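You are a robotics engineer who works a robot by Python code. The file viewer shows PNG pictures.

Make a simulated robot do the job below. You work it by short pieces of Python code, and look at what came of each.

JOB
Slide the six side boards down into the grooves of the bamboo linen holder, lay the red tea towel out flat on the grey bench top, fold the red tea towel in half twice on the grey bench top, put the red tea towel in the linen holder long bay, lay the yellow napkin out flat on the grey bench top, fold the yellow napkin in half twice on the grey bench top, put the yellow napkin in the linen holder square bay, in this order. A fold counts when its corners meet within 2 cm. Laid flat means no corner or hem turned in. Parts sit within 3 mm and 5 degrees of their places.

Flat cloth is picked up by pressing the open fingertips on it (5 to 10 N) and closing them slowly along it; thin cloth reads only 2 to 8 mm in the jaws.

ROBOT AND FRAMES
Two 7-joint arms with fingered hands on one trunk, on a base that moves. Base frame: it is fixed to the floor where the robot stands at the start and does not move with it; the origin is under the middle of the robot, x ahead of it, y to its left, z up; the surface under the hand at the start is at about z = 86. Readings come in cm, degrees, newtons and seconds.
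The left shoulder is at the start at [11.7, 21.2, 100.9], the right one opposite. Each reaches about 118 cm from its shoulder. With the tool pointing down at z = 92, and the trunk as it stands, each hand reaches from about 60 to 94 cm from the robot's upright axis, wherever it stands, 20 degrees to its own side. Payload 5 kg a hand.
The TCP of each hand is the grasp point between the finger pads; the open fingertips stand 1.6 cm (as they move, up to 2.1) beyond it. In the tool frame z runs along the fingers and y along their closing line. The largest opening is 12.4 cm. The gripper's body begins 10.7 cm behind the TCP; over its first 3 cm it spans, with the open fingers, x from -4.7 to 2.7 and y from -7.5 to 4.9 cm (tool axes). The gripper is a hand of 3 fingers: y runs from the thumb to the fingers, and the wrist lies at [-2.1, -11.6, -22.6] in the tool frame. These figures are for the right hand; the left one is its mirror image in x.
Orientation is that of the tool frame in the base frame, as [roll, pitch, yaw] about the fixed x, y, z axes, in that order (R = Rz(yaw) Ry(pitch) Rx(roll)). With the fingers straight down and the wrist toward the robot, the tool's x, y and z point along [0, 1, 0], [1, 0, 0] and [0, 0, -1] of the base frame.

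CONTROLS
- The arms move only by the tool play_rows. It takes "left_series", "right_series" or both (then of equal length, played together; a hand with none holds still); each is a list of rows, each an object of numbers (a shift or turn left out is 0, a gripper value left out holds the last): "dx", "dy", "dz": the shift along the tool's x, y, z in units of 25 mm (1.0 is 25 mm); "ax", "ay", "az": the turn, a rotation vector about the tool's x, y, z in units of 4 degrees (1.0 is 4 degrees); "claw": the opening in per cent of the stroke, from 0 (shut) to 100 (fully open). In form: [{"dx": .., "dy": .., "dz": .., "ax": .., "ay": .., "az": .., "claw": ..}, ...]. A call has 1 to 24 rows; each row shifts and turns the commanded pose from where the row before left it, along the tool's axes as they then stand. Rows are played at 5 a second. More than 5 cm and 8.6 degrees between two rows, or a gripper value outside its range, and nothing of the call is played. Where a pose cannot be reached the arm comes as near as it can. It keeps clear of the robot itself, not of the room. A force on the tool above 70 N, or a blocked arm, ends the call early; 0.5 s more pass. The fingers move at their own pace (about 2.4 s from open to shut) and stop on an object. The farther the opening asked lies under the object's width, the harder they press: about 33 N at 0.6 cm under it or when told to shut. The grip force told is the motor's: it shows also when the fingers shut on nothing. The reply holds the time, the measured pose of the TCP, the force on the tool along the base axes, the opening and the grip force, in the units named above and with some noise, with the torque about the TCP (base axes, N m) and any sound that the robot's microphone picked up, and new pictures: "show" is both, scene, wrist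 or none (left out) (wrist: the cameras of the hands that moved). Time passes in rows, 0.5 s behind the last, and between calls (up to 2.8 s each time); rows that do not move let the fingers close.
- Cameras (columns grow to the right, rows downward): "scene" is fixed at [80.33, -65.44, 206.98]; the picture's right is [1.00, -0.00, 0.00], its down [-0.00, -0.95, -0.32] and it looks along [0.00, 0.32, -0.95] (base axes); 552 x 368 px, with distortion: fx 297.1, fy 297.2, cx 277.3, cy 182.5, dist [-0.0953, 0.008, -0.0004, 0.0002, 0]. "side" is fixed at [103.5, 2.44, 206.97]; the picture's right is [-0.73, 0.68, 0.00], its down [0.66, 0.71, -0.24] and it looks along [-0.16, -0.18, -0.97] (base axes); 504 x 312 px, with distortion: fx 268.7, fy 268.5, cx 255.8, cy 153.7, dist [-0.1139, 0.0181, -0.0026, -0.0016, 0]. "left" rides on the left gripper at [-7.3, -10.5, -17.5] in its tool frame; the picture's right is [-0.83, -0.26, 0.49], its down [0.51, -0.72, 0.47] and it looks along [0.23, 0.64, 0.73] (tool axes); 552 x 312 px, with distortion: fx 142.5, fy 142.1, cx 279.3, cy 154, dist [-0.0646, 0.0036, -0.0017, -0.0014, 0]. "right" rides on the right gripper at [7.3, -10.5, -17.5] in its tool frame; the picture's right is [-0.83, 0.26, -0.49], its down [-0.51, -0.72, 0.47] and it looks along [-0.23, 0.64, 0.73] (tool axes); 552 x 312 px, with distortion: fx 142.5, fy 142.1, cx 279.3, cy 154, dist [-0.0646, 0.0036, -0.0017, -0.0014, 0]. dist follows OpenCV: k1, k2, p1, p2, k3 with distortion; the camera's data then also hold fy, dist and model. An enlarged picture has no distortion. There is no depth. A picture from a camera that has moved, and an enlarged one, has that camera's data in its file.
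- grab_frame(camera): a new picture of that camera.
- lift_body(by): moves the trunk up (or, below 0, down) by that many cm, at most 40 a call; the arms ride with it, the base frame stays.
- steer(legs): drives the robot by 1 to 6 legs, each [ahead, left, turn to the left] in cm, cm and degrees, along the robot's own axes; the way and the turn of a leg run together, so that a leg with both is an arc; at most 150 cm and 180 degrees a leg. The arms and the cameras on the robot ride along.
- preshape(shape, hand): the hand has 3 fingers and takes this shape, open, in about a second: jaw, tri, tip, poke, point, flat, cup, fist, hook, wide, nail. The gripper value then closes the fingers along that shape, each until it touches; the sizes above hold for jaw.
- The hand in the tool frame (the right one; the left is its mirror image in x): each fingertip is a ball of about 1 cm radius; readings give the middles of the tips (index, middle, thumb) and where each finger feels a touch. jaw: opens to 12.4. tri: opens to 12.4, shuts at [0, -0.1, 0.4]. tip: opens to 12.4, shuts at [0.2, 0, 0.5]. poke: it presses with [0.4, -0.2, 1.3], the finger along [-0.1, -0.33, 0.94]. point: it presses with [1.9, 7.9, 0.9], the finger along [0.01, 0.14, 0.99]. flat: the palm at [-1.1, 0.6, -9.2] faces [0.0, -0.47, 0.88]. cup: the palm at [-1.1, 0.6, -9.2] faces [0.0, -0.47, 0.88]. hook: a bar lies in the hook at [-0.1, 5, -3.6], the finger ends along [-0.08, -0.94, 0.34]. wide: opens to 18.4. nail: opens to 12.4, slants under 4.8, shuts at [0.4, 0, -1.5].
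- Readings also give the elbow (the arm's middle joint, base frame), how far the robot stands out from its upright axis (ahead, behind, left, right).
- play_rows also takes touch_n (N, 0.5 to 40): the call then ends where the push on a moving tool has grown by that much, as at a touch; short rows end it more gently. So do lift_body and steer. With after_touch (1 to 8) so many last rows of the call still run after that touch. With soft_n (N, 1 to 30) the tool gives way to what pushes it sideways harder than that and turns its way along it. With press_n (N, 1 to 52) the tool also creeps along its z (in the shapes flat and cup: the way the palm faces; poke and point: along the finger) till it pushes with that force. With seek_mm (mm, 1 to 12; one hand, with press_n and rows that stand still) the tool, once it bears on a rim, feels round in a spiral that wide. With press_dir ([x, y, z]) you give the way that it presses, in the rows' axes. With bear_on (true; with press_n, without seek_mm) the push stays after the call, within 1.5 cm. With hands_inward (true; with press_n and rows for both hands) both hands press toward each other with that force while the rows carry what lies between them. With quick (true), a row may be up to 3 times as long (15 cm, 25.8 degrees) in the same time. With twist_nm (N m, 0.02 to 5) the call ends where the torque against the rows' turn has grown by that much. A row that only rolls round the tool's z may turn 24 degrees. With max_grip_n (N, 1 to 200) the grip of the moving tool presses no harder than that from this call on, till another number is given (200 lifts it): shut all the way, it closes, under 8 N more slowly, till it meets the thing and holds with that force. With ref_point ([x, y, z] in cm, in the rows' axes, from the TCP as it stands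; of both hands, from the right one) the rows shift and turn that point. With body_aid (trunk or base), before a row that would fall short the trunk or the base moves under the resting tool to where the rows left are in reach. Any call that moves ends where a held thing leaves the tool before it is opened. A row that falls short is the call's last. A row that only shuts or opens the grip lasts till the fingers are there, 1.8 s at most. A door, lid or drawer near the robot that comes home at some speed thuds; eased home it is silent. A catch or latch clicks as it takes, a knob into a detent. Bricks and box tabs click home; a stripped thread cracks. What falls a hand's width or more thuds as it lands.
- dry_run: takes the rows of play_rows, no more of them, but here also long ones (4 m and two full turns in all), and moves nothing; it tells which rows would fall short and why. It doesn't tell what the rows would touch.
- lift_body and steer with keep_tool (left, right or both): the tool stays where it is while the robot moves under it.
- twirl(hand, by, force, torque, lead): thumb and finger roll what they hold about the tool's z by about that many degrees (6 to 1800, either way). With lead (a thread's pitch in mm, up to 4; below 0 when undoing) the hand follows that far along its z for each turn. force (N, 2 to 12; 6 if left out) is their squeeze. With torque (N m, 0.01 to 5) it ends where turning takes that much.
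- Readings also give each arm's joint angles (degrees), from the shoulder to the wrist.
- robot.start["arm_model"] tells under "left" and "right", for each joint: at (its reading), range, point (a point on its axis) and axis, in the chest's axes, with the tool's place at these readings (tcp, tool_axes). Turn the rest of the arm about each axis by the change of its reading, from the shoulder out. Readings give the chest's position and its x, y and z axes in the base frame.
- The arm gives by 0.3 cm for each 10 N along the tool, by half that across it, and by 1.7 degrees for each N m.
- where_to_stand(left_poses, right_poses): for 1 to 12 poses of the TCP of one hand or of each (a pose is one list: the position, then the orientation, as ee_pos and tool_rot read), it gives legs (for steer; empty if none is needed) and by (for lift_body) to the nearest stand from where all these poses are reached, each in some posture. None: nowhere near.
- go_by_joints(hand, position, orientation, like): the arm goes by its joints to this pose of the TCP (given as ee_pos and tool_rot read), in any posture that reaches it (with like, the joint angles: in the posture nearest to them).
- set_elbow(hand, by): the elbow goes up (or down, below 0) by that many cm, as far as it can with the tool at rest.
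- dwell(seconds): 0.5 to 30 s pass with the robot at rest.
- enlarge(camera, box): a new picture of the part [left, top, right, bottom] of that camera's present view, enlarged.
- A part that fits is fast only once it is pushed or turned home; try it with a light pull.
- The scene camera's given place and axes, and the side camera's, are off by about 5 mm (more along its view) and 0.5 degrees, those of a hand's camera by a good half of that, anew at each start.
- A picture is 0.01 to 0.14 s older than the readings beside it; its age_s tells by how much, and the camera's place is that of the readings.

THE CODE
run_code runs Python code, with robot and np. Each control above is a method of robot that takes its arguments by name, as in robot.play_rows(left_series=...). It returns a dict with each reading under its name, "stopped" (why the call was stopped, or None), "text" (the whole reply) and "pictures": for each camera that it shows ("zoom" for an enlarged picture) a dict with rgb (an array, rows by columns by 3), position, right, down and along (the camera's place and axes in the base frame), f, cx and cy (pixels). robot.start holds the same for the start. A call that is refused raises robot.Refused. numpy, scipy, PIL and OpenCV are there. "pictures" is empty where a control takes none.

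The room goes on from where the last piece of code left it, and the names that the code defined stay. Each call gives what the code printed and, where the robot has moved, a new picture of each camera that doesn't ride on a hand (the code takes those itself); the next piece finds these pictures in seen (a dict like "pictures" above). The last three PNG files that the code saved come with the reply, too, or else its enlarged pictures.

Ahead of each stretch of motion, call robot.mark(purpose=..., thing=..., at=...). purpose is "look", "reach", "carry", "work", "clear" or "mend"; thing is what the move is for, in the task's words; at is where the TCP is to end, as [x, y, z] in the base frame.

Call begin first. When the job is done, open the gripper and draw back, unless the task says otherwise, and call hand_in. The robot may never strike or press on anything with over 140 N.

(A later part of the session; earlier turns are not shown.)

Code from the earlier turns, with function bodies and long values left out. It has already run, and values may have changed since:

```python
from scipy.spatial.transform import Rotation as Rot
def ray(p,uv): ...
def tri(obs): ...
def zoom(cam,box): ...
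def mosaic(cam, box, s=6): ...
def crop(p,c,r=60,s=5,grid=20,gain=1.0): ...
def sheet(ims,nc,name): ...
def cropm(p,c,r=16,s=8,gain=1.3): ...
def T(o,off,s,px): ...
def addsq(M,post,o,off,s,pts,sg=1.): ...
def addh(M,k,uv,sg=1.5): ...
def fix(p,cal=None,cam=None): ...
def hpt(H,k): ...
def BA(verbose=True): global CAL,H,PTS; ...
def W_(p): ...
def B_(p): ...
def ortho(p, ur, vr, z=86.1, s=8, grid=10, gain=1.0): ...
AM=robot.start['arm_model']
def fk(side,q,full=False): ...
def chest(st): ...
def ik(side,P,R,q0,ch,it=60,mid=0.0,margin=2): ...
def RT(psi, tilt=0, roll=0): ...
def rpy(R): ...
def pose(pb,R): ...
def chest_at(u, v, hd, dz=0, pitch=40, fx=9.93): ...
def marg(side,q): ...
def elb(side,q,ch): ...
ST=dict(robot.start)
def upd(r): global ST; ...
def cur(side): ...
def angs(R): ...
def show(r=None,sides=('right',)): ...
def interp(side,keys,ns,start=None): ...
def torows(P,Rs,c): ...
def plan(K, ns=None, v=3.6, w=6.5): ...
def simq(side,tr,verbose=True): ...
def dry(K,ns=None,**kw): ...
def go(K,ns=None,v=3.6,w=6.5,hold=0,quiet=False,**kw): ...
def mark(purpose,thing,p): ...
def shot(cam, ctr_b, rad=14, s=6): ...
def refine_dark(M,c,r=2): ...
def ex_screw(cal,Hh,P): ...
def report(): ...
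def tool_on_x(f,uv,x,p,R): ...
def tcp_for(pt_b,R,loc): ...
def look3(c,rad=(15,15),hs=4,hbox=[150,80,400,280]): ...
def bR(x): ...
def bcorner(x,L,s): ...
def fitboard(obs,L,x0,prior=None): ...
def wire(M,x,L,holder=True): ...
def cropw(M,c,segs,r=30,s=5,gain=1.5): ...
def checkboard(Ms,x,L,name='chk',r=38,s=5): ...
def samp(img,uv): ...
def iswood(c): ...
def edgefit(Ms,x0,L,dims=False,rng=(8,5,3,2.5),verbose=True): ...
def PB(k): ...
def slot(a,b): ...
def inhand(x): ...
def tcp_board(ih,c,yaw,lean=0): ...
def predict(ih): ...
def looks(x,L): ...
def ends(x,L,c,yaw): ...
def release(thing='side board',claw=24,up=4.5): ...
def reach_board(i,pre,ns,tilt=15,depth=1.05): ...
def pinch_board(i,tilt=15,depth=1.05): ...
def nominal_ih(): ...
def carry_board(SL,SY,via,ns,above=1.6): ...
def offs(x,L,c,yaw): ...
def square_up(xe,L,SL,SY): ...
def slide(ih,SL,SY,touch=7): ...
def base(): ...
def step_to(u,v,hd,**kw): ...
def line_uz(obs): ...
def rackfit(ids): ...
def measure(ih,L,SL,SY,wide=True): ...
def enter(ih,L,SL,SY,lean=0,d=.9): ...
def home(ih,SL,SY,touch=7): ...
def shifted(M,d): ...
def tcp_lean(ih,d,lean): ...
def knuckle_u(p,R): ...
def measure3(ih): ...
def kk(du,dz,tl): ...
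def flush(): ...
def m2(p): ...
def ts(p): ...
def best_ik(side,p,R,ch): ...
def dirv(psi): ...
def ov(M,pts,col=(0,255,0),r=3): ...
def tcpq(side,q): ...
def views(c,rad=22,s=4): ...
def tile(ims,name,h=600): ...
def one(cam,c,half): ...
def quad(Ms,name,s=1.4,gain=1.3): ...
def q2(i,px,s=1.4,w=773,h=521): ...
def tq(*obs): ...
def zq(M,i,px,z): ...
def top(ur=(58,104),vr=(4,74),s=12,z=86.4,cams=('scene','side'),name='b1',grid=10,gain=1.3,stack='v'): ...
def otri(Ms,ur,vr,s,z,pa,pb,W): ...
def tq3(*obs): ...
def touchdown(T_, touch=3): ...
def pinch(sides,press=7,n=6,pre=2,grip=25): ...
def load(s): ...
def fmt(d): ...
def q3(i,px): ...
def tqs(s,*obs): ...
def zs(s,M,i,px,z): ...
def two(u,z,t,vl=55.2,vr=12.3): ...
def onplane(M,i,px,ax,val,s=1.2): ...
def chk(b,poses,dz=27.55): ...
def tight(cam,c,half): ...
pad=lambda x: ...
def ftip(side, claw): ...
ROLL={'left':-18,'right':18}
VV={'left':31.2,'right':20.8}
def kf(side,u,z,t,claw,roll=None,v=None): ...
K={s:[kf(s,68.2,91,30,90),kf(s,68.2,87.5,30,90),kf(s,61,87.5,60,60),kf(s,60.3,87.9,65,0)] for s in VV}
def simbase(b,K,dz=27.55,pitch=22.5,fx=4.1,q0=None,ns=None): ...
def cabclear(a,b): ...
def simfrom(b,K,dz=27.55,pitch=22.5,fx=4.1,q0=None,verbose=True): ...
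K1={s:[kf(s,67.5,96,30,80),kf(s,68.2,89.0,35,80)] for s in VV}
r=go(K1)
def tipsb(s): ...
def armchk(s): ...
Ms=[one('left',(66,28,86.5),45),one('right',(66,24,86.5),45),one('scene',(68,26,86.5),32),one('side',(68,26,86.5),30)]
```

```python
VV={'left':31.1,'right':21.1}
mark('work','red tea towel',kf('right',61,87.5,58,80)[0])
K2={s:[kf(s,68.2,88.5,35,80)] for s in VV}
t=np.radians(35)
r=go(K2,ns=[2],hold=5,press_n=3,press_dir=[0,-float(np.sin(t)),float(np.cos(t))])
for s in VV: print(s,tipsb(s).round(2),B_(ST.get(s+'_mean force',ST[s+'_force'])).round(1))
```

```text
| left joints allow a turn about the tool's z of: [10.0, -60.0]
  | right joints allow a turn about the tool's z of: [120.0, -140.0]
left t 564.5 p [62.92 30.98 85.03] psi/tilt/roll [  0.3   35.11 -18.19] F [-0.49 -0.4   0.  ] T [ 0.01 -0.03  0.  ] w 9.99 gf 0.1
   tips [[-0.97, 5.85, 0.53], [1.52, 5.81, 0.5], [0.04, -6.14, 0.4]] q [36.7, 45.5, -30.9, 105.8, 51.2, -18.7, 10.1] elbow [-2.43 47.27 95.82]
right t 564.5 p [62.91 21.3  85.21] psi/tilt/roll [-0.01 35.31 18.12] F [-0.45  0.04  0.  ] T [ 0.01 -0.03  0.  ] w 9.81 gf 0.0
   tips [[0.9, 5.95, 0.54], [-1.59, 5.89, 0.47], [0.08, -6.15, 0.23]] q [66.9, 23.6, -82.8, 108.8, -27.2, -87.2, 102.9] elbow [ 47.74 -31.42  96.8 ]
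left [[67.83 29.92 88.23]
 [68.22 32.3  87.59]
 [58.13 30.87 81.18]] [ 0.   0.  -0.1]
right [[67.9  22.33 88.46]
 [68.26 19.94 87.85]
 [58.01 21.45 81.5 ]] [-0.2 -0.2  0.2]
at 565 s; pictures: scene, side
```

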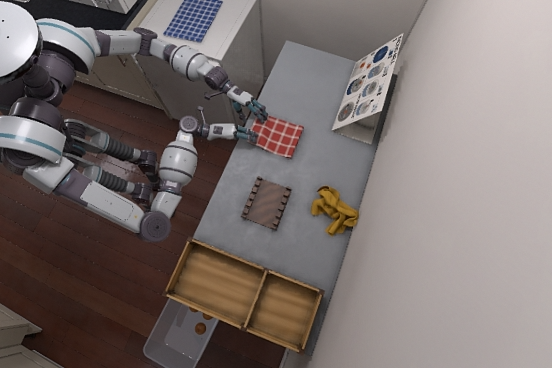

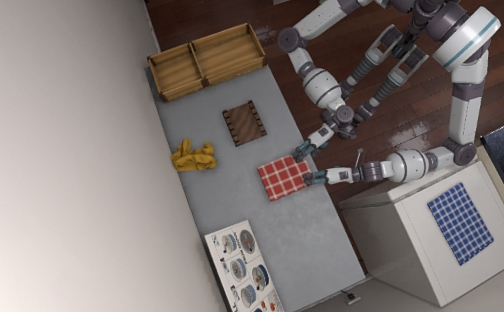

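```python
pd=[0,-float(np.sin(t)),float(np.cos(t))]
r=upd(robot.play_rows(left_series=[{'dx':0.}]*7,right_series=[{'dx':0.}]*7,press_n=3.5,press_dir=pd))
for s in VV: print(s,tipsb(s).round(2),B_(ST[s+'_force']).round(1),B_(ST.get(s+'_mean force',ST[s+'_force'])).round(1))
print(r['text'][:1500])
```

```text
left [[67.77 29.8  88.03]
 [68.35 32.14 87.56]
 [58.1  30.72 80.92]] [0.4 0.8 3. ] [0.  0.5 2. ]
right [[67.79 22.58 87.81]
 [68.17 20.34 87.2 ]
 [57.82 21.74 80.79]] [ 0.3 -1.   2.4] [ 0.1 -0.2  0.8]
time_s: 566.5
left_ee_pos: [69.78, 6.02, 84.8]
left_tool_rot: [143.2, 14.7, 58.5]
left_force: [0.7, 0.6, 3.0]
left_mean force: [0.22, 0.45, 1.99]
left_torque: [-0.04, -0.17, 0.06]
left_grip_width: 10.07
left_finger_force: 0.1
left_shape: jaw
left_fingertips: [[-0.97, 5.85, 0.53], [1.48, 6.07, 0.49], [0.04, -6.14, 0.4]]
left_joint angles: [36.3, 45.3, -30.8, 105.6, 50.8, -18.1, 10.0]
left_elbow: [14.91, 44.85, 95.65]
right_ee_pos: [66.28, -2.55, 84.51]
right_tool_rot: [143.2, -14.7, 79.5]
right_force: [-0.1, -1.0, 2.4]
right_mean force: [-0.04, -0.25, 0.77]
right_torque: [-0.02, -0.09, -0.01]
right_grip_width: 9.88
right_finger_force: 0.0
right_shape: jaw
right_fingertips: [[0.87, 6.05, 0.55], [-1.49, 6.01, 0.53], [0.08, -6.15, 0.23]]
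right_joint angles: [66.4, 23.3, -82.9, 108.0, -27.9, -86.8, 103.3]
right_elbow: [32.83, -46.38, 96.55]
left joints allow a turn about the tool's z of: [10.0, -60.0]
right joints allow a turn about the tool's z of: [120.0, -140.0]
trunk travel left (down, up): [-47.8, 8.5]
robot x, y, heading: [-3.79, -8.44, -1.6]
stands out: [80.7, 26.0, 63.6, 44.1]
chest position: [0.06, -8.8, 129.59]
chest axes: [[0.9236, -0.0237, -0.3825], [0.0257, 0.9997, 0.0001], [0.3824, -0.0099, 0.9239]]
at 567 s; pictures: scene, side
```

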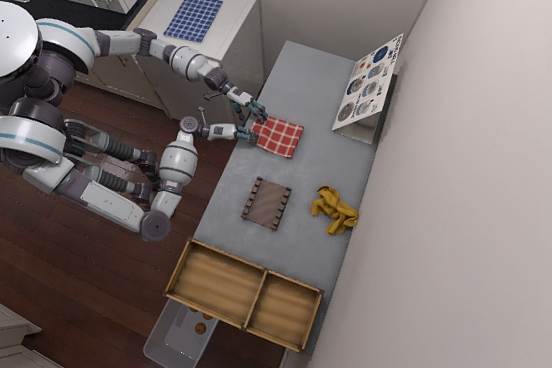

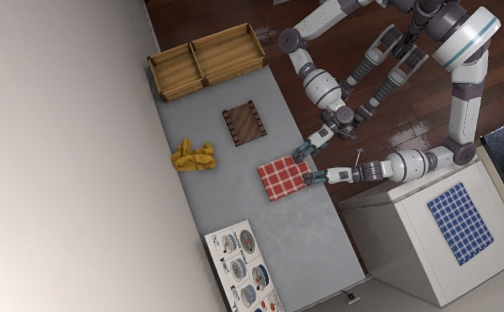

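```python
K3={}
for s in VV:
    p,R=cur(s); loc=np.array(ST[s+'_fingertips'][1]); tp=p+B_(R@loc); K3[s]=[]
    for f in (1/3,2/3,1):
        Rk=RT(0,35+f*22,ROLL[s]); K3[s].append((tcp_for((tp[0]+f*(61.4-tp[0]),tp[1],tp[2]),Rk,loc),Rk,80))
t2=np.radians(46)
r=go(K3,ns=[4,3,4],press_n=3,press_dir=[0,-float(np.sin(t2)),float(np.cos(t2))])
for s in VV: print(s,tipsb(s).round(2),B_(ST[s+'_force']).round(1)); armchk(s)
Ms=[one('left',(60,28,86),45),one('right',(60,24,86),45),one('scene',(64,26,86.5),32),one('side',(64,26,86.5),30)]
quad(Ms,'b1')
```

```text
| left joints allow a turn about the tool's z of: [240.0, -60.0]
  | right joints allow a turn about the tool's z of: [130.0, -320.0]
left t 569.2 p [57.39 31.03 82.96] psi/tilt/roll [ -0.62  56.59 -18.01] F [ 1.21 -0.07  1.6 ] T [-0.01 -0.05  0.02] w 10.04 gf 0.0
   tips [[-0.97, 5.85, 0.53], [1.55, 6.01, 0.38], [0.04, -6.14, 0.4]] q [31.2, 52.3, -40.9, 102.6, 48.6, 19.7, 6.9] elbow [-7.28 49.23 98.53]
right t 569.2 p [57.46 21.54 82.75] psi/tilt/roll [-0.05 56.81 17.92] F [ 0.29 -0.75  2.1 ] T [-0.   -0.02  0.  ] w 9.84 gf 0.1
   tips [[0.92, 5.9, 0.5], [-1.55, 6.06, 0.51], [0.08, -6.15, 0.23]] q [62.1, 19.8, -92.8, 102.2, -55.6, -93.5, 107.1] elbow [ 44.05 -29.65  93.04]
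left [[60.77 29.9  87.73]
 [61.42 32.34 87.51]
 [54.34 30.97 77.62]] [ 1.2 -0.1  1.6]
left elbow [-7.5 49.2 98.5] wrist [33.6 40.1 84.7] cab 8.1
right [[60.85 22.56 87.58]
 [61.58 20.22 87.29]
 [54.26 21.69 77.5 ]] [ 0.3 -0.7  2.1]
right elbow [ 44.1 -29.7  93.1] wrist [33.6 12.5 84.5] cab 38.5
tile 773 521 scale 1.4
at 569 s; pictures: scene, side, b1.png
```

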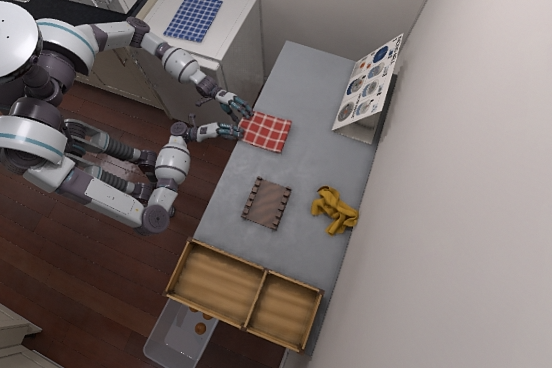

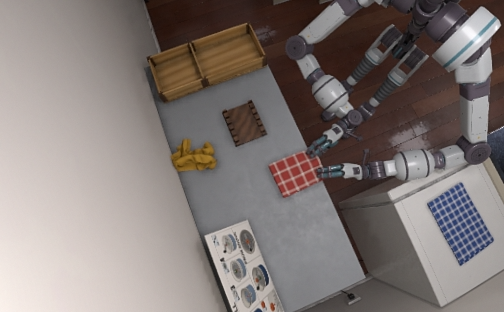

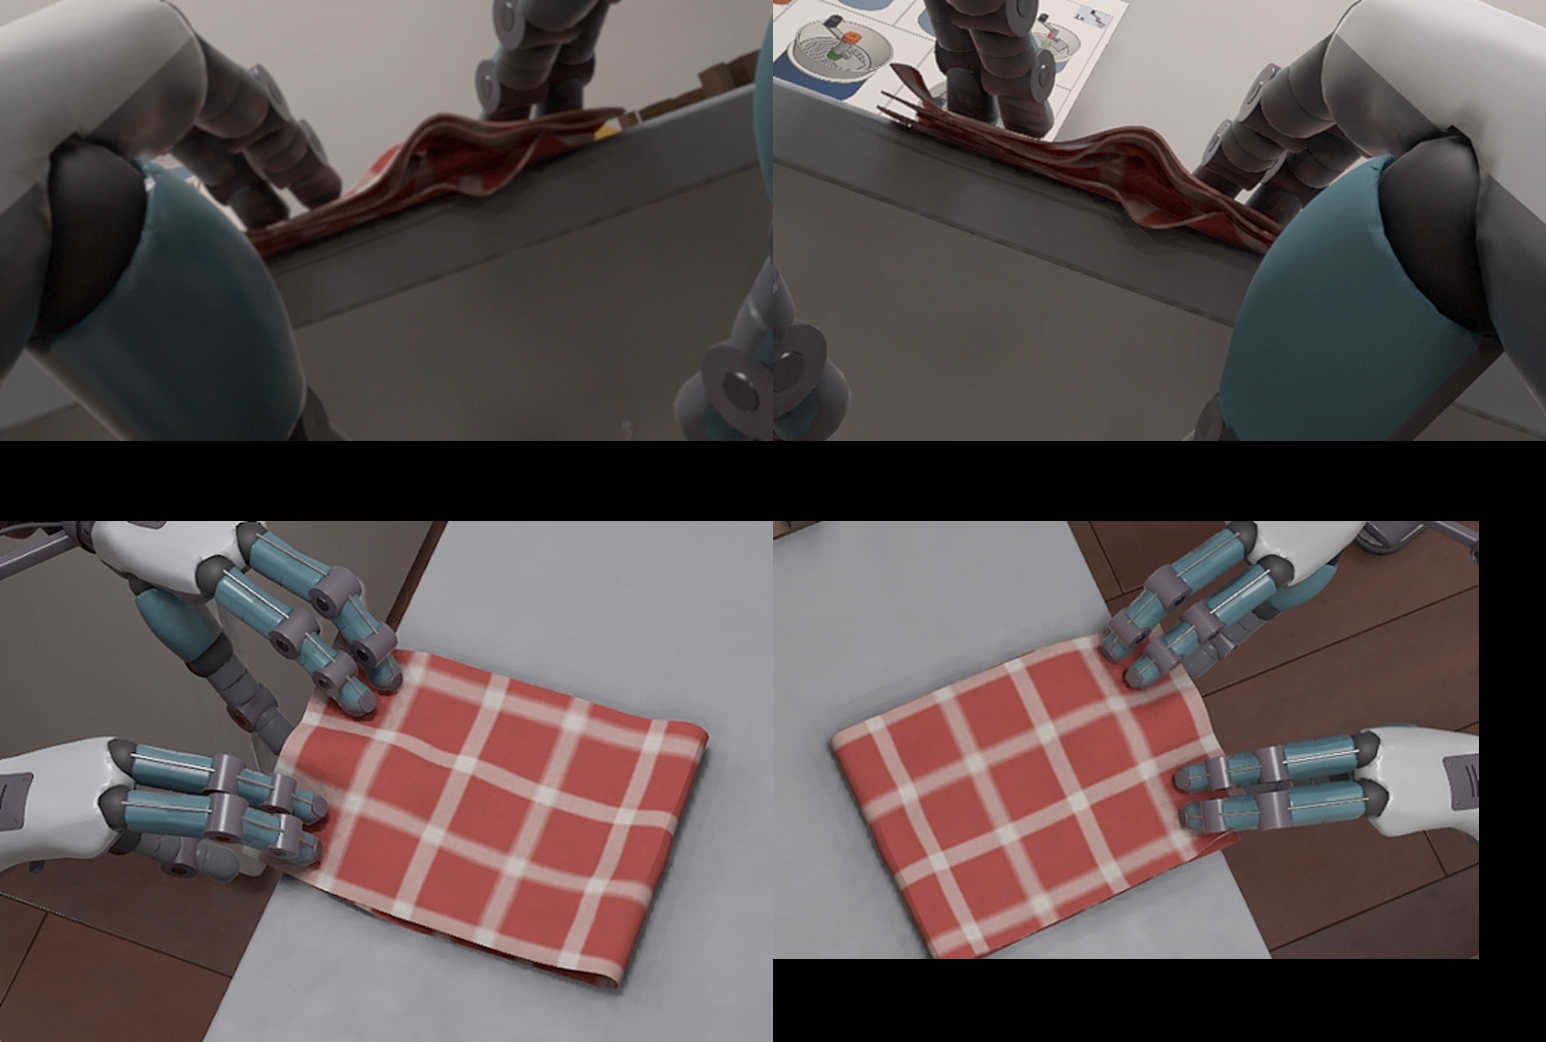

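```python
Mt=top((52,84),(12,40),s=24,z=86.6,stack='h',name='b2',grid=2)
Ms=[tight('right',(58,33,86.6),18),tight('left',(58,19,86.6),18),tight('scene',(59,33,86.5),12),tight('side',(59,33,86.5),11)]
quad(Ms,'b1',gain=1.7)
```

```text
tile 773 521 scale 1.4
at 569 s; pictures: b2.png, b1.png
```

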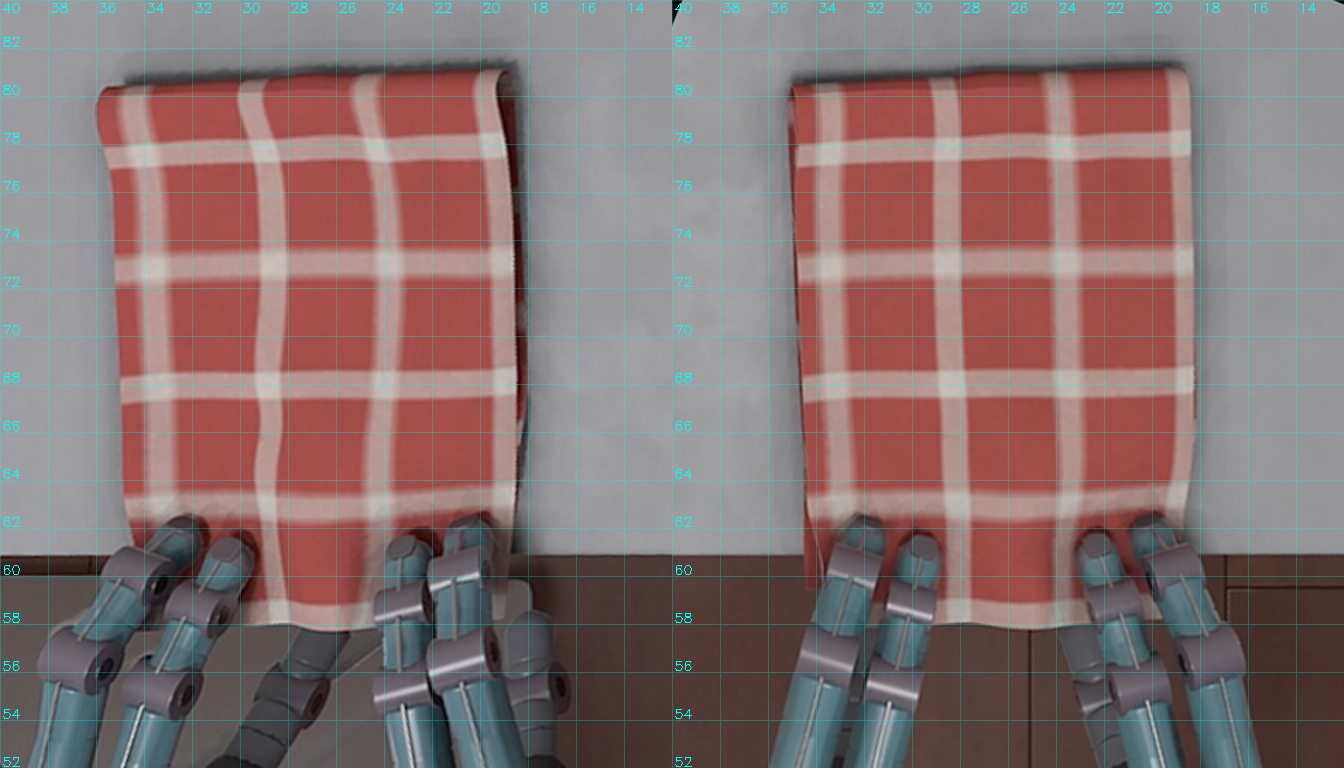

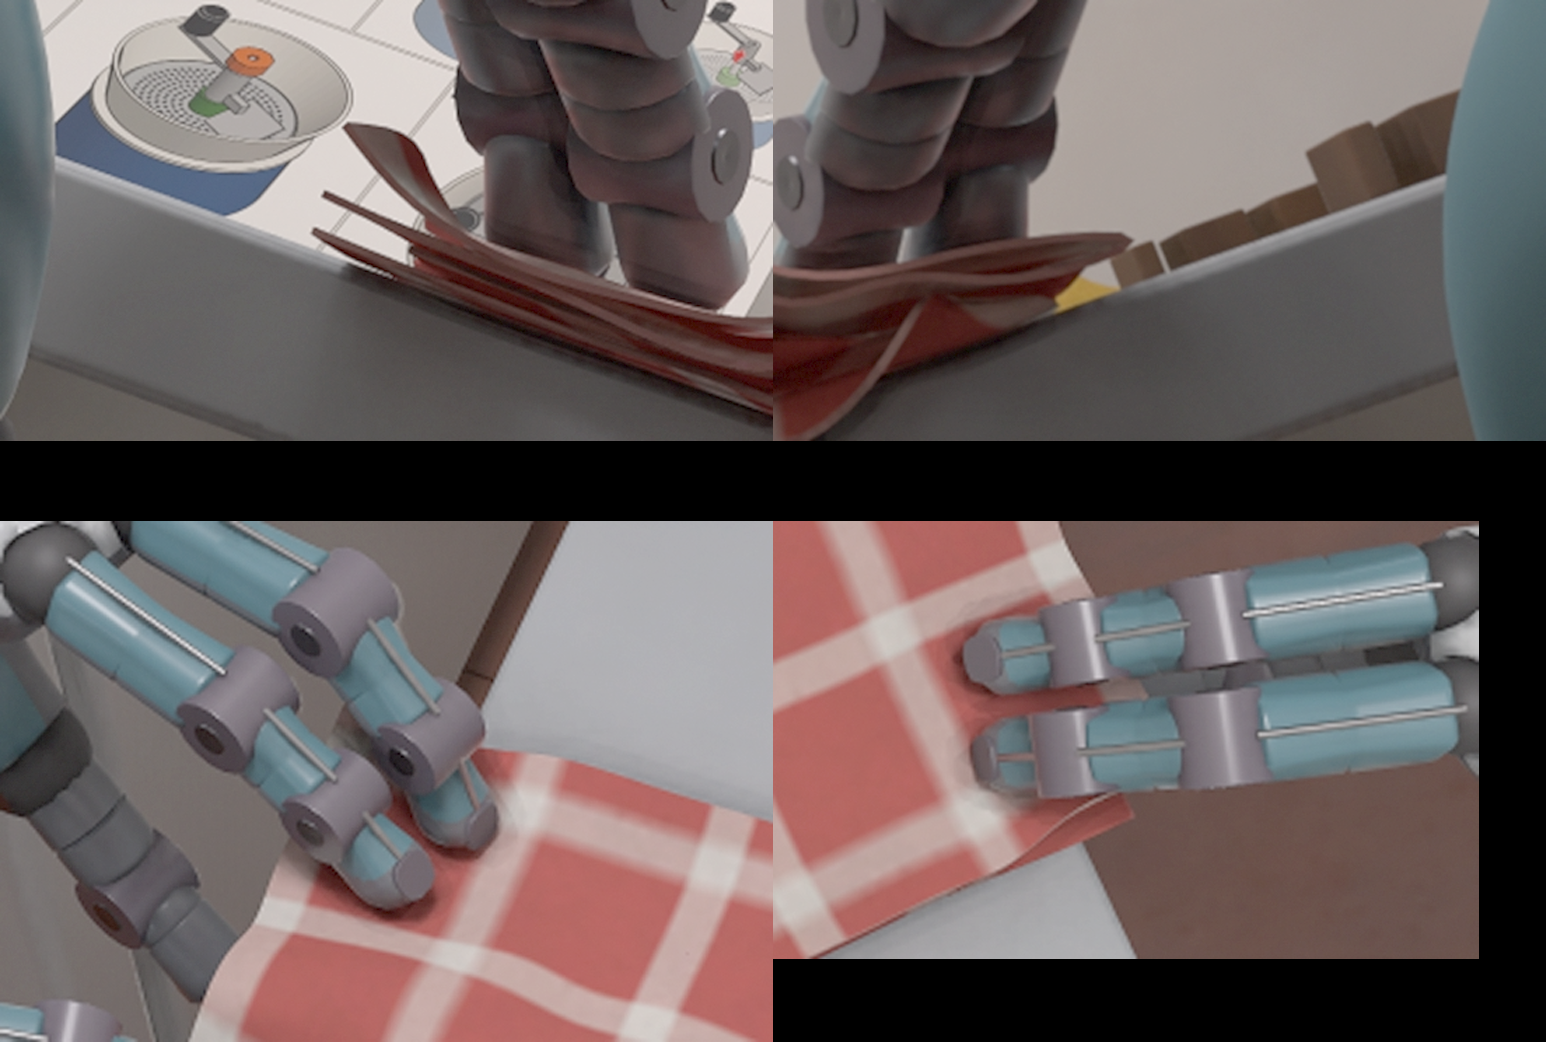

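```python
P0={s:cur(s) for s in VV}
K4={s:[(P0[s][0]+(0.3,0,1.0),RT(0,57,ROLL[s]),80),(P0[s][0]+(2.2,0,1.0),RT(0,57,ROLL[s]),80),(P0[s][0]+(2.3,0,-0.1),RT(0,57,ROLL[s]),80)] for s in VV}
mark('work','red tea towel',P0['right'][0])
r=go(K4,ns=[2,2,2],quiet=True)
for s in VV: print(s,tipsb(s).round(2),B_(ST[s+'_force']).round(1))
t2=np.radians(57); pd=[0,-float(np.sin(t2)),float(np.cos(t2))]
rows={}
for s in VV:
    R=cur(s)[1]; d=(W_((-2.3,0,0))@R)/2.5/5
    rows[s+'_series']=[{'dx':0.}]*3+[dict(dx=float(d[0]),dy=float(d[1]),dz=float(d[2]))]*5
r=upd(robot.play_rows(**rows,press_n=3,press_dir=pd)); print(r['stopped'])
for s in VV: print(s,tipsb(s).round(2),B_(ST[s+'_force']).round(1))
Mt=top((52,84),(12,40),s=24,z=86.4,stack='h',name='b2',grid=2)
Ms=[one('left',(60,28,86),45),one('right',(60,24,86),45),tight('right',(58,33,86.6),22),tight('left',(58,19,86.6),22)]
quad(Ms,'b1',gain=1.7)
```

```text
left [[63.07 29.73 87.72]
 [63.73 32.26 87.54]
 [56.74 30.76 77.53]] [-0.2 -0.2  1.5]
right [[63.27 22.59 87.65]
 [64.   20.24 87.36]
 [56.74 21.75 77.52]] [0.5 0.7 0.5]
None
left [[60.82 29.79 87.77]
 [61.59 32.28 87.49]
 [54.49 30.82 77.58]] [1.4 0.1 3.7]
right [[60.78 22.56 87.77]
 [61.48 20.28 87.35]
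 [54.35 21.72 77.53]] [1.3 0.1 2.3]
tile 773 521 scale 1.4
at 574 s; pictures: scene, side, b2.png, b1.png
```

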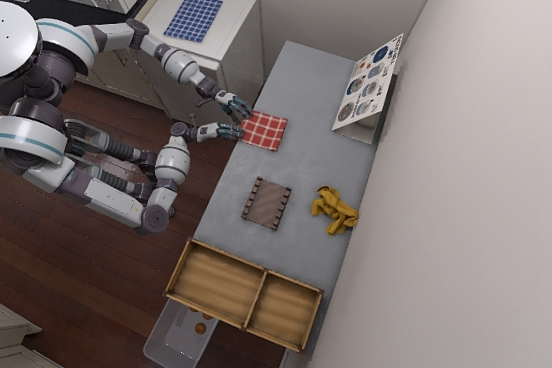

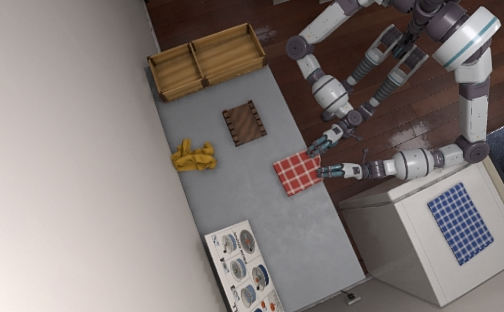

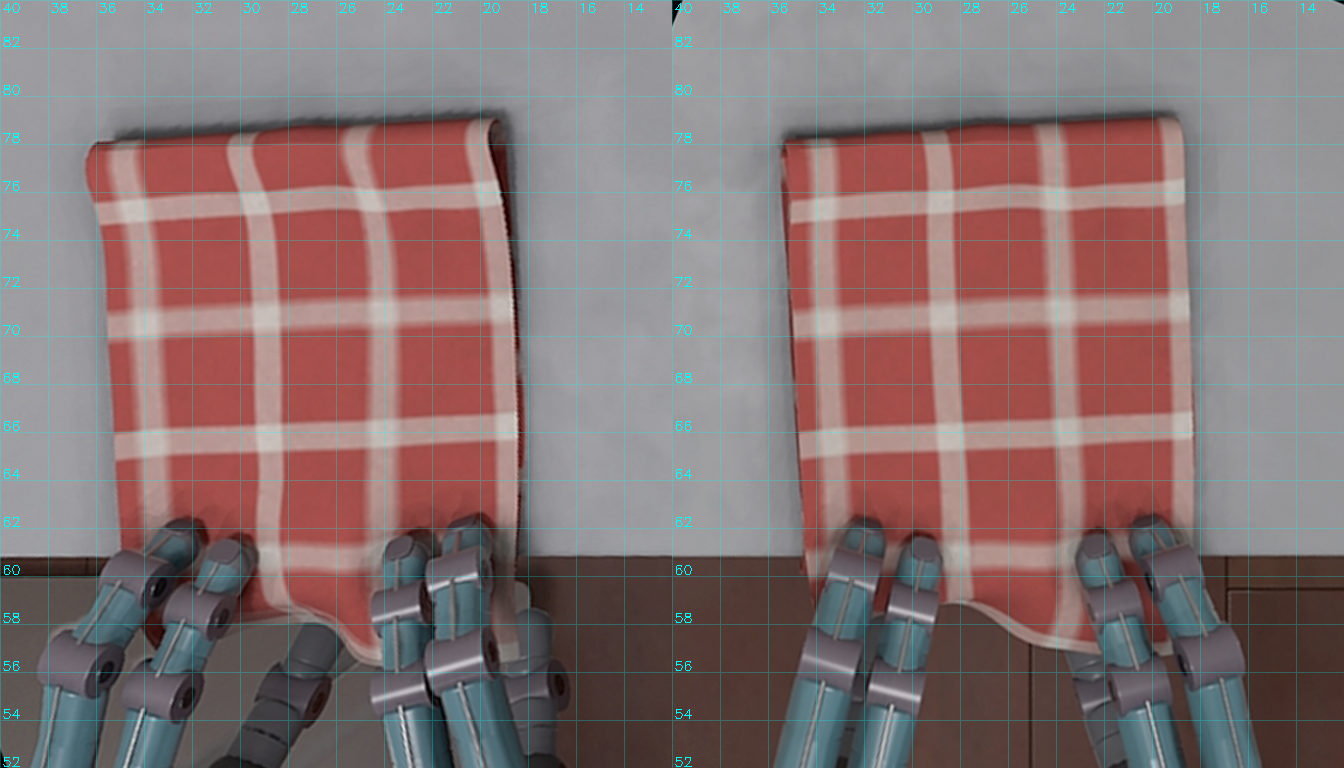

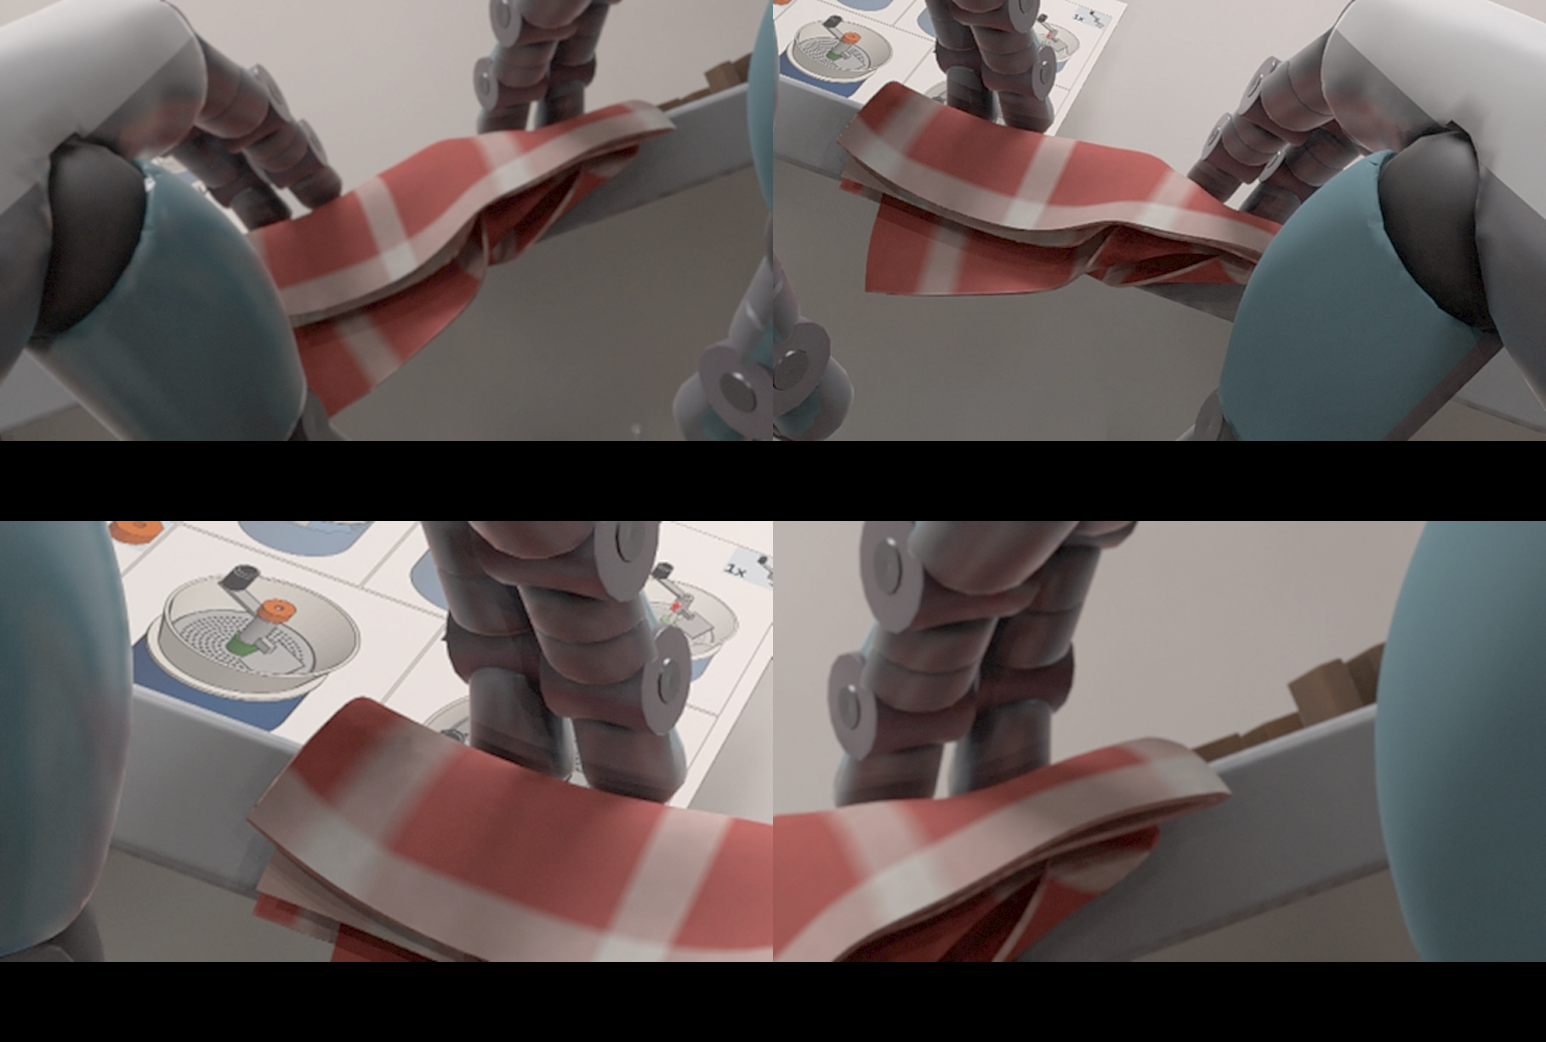

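```python
Ms=[tight('right',(59,31,83.5),26),tight('left',(59,30,83.5),30),tight('right',(59,24,84.5),26),tight('left',(59,22,84.5),26)]
quad(Ms,'b1',gain=1.9)
Ms2=[tight('scene',(58.5,31,84),12),tight('side',(58.5,31,84),11),tight('scene',(58.5,21,85),12),tight('side',(58.5,21,85),11)]
quad(Ms2,'b2',gain=1.7)
for M in Ms[:2]: print(B_(M['position']))
```

```text
tile 773 521 scale 1.4
tile 773 521 scale 1.4
[35.81 23.15 84.19]
[35.98 29.2  84.47]
at 574 s; pictures: b1.png, b2.png
```

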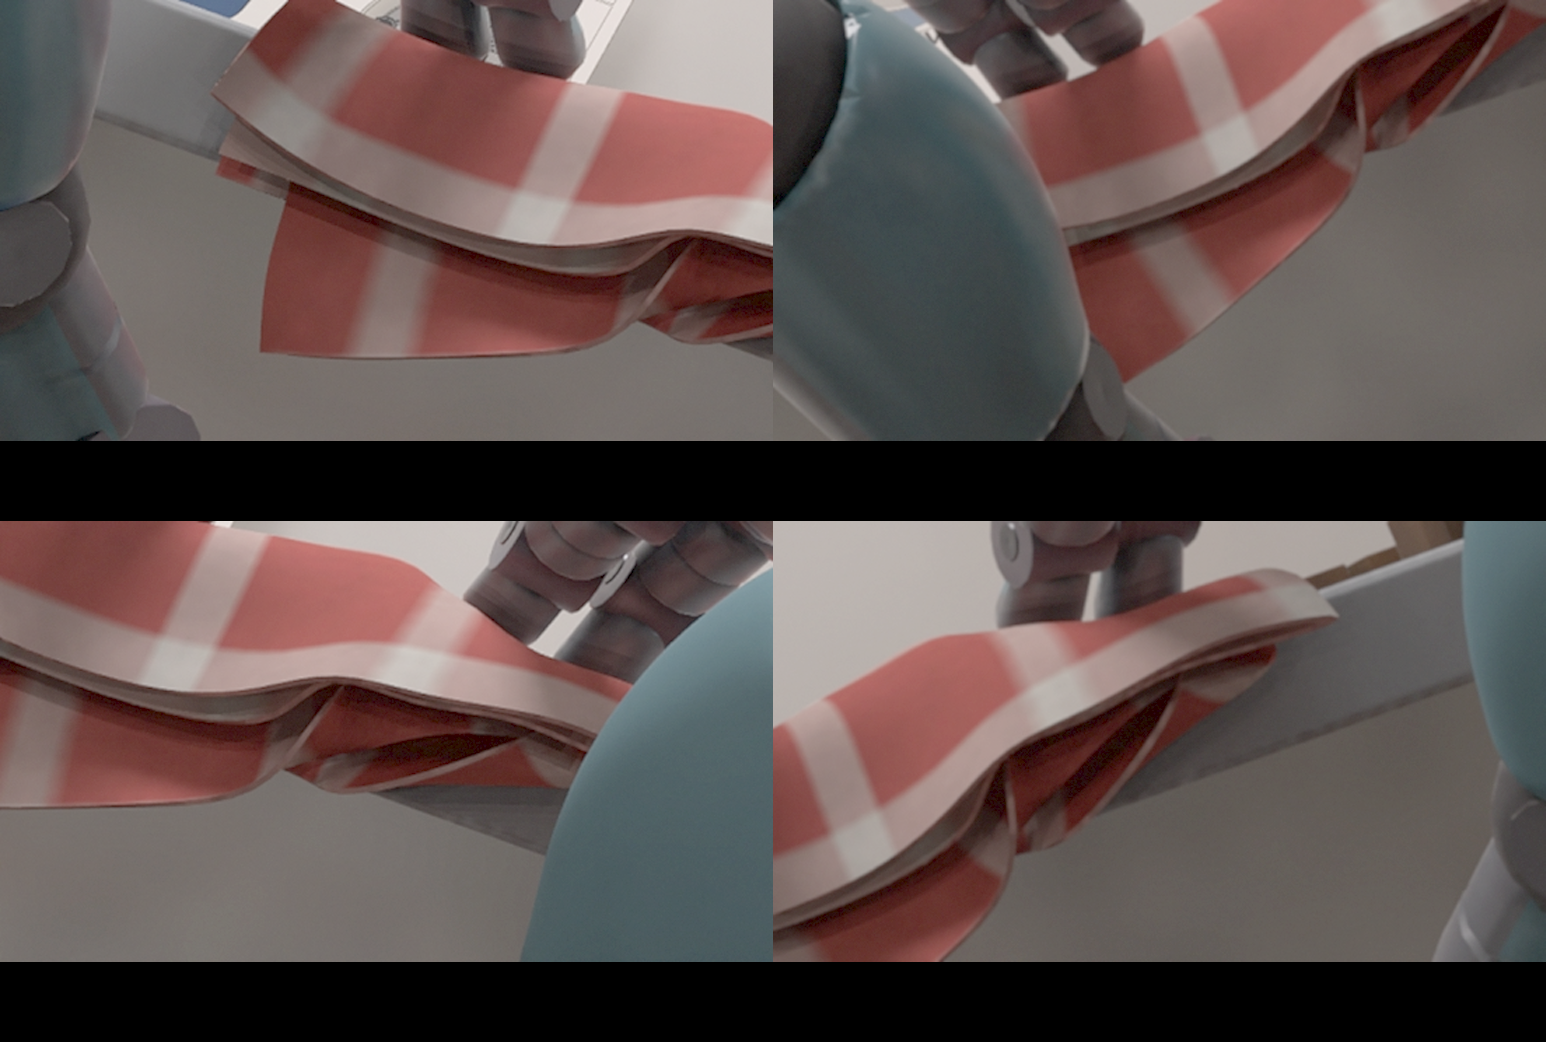

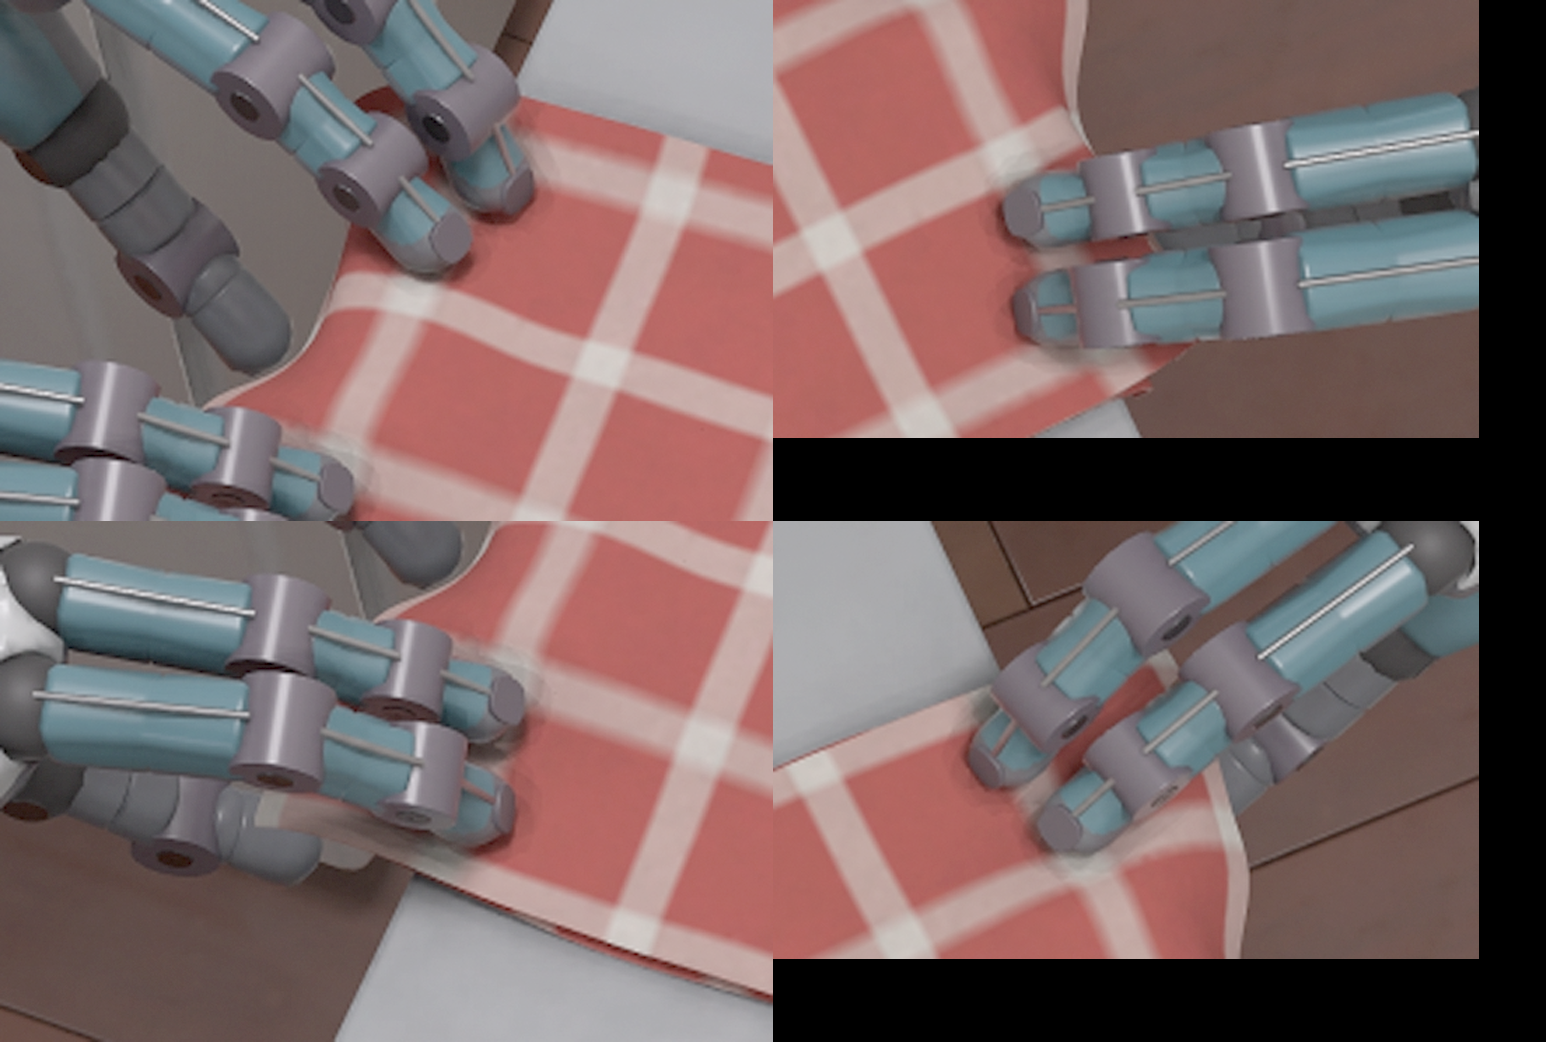

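```python
print('A hem s2',tqs(1.4,(Ms[0],0,(527,241)),(Ms[1],1,(1240,168))))
print('A hem s3',tqs(1.4,(Ms[2],2,(412,693)),(Ms[3],3,(1070,722))))
print('C hem s1',tqs(1.4,(Ms[0],0,(380,357)),(Ms[1],1,(1212,321))))
print('C peak',tqs(1.4,(Ms[0],0,(695,240)),(Ms[1],1,(1352,72))))
print('D low',tqs(1.4,(Ms[2],2,(340,792)),(Ms[3],3,(1050,848))))
print('tuck tip',tqs(1.4,(Ms[2],2,(535,737)),(Ms[3],3,(1183,680))))
print('top right corner',tqs(1.4,(Ms2[3],3,(1160,650)),(Ms[3],3,(1337,615))), tqs(1.4,(Ms2[2],2,(256,822)),(Ms[3],3,(1337,615))))
print('D corner',tqs(1.4,(Ms2[1],1,(1152,393)),(Ms[0],0,(217,175))))
def onu(M,i,px,u,s=1.4,ax=0):
    p=fix(M); d=B_(ray(p,q2(i,px,s,int(552*s+1),int(372*s+1)))); o=B_(p['position']); return (o+d*(u-o[ax])/d[ax]).round(2)
for nm,px in [('A',(213,95)),('B',(220,152)),('C',(261,352))]:
    print(nm,[onu(Ms[0],0,px,u) for u in (58,59,60)])
print('bottom right end',[onu(Ms[3],3,(1275,650),v,ax=1) for v in (18.3,18.8)])
import os; print(sorted(os.listdir('.')))
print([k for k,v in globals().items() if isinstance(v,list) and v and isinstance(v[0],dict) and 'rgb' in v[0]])
```

```text
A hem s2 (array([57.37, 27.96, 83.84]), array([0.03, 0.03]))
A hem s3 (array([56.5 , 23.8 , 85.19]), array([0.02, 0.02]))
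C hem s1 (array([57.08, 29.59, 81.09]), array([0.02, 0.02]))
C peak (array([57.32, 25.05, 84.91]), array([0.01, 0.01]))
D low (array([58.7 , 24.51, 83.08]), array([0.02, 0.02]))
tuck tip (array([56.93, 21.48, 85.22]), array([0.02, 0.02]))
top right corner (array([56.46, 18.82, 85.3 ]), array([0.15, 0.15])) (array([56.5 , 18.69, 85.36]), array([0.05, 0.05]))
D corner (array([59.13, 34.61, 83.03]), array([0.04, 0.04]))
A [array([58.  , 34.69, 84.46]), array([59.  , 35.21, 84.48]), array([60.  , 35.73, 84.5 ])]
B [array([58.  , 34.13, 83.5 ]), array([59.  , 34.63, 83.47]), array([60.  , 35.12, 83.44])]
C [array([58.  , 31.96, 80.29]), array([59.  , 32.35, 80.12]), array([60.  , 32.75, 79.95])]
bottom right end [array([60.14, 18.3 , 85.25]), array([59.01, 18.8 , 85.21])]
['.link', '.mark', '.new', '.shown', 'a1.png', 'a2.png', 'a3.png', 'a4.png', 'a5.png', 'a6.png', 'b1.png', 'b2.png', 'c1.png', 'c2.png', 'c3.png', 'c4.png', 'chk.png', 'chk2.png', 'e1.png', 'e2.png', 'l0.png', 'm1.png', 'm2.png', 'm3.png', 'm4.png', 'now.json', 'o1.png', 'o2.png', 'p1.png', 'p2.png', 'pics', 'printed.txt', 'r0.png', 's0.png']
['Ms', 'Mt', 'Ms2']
at 574 s; pictures: none, as the robot has not moved
```

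```python
def thumb(side,claw): return np.array([0.05,-(1.08+0.0632*claw),0.25 if side=='right' else 0.4])
def kt(side,pt,t,claw,roll=None,psi=0):
    R=RT(psi,t,ROLL[side] if roll is None else roll); return (tcp_for(pt,R,thumb(side,claw)),R,claw)
p,R=cur('right')
K5={'right':[(p+(0,-0.1,1.8),RT(0,57,18),80),kt('right',(56.3,19.2,82.9),57,52),kt('right',(56.7,19.2,85.3),57,52)]}
mark('mend','red tea towel',K5['right'][-1][0])
r=go(K5,ns=[2,5,4])
print(tipsb('right').round(2), B_(ST['left_force']).round(1))
Ms=[one('left',(59,23,86),40),one('right',(59,27,86),45),tight('scene',(58.5,21,86),14),tight('side',(58.5,21,86),13)]
quad(Ms,'b1',gain=1.7)
```

```text
| right joints allow a turn about the tool's z of: [140.0, -320.0]
right t 577.1 p [58.92 19.19 89.04] psi/tilt/roll [-0.4  56.85 18.32] F [0.45 0.5  0.  ] T [0.04 0.01 0.  ] w 6.54 gf 0.0
   tips [[0.79, 4.14, 0.49], [-1.68, 4.23, 0.51], [0.01, -4.39, 0.32]] q [64.2, 24.1, -90.0, 110.6, -53.2, -93.5, 102.2] elbow [ 45.9  -32.6   95.56]
[[61.37 20.08 92.39]
 [62.07 17.74 92.03]
 [56.77 19.32 85.2 ]] [-0.5  0.4  3.1]
tile 773 521 scale 1.4
at 578 s; pictures: scene, side, b1.png
```

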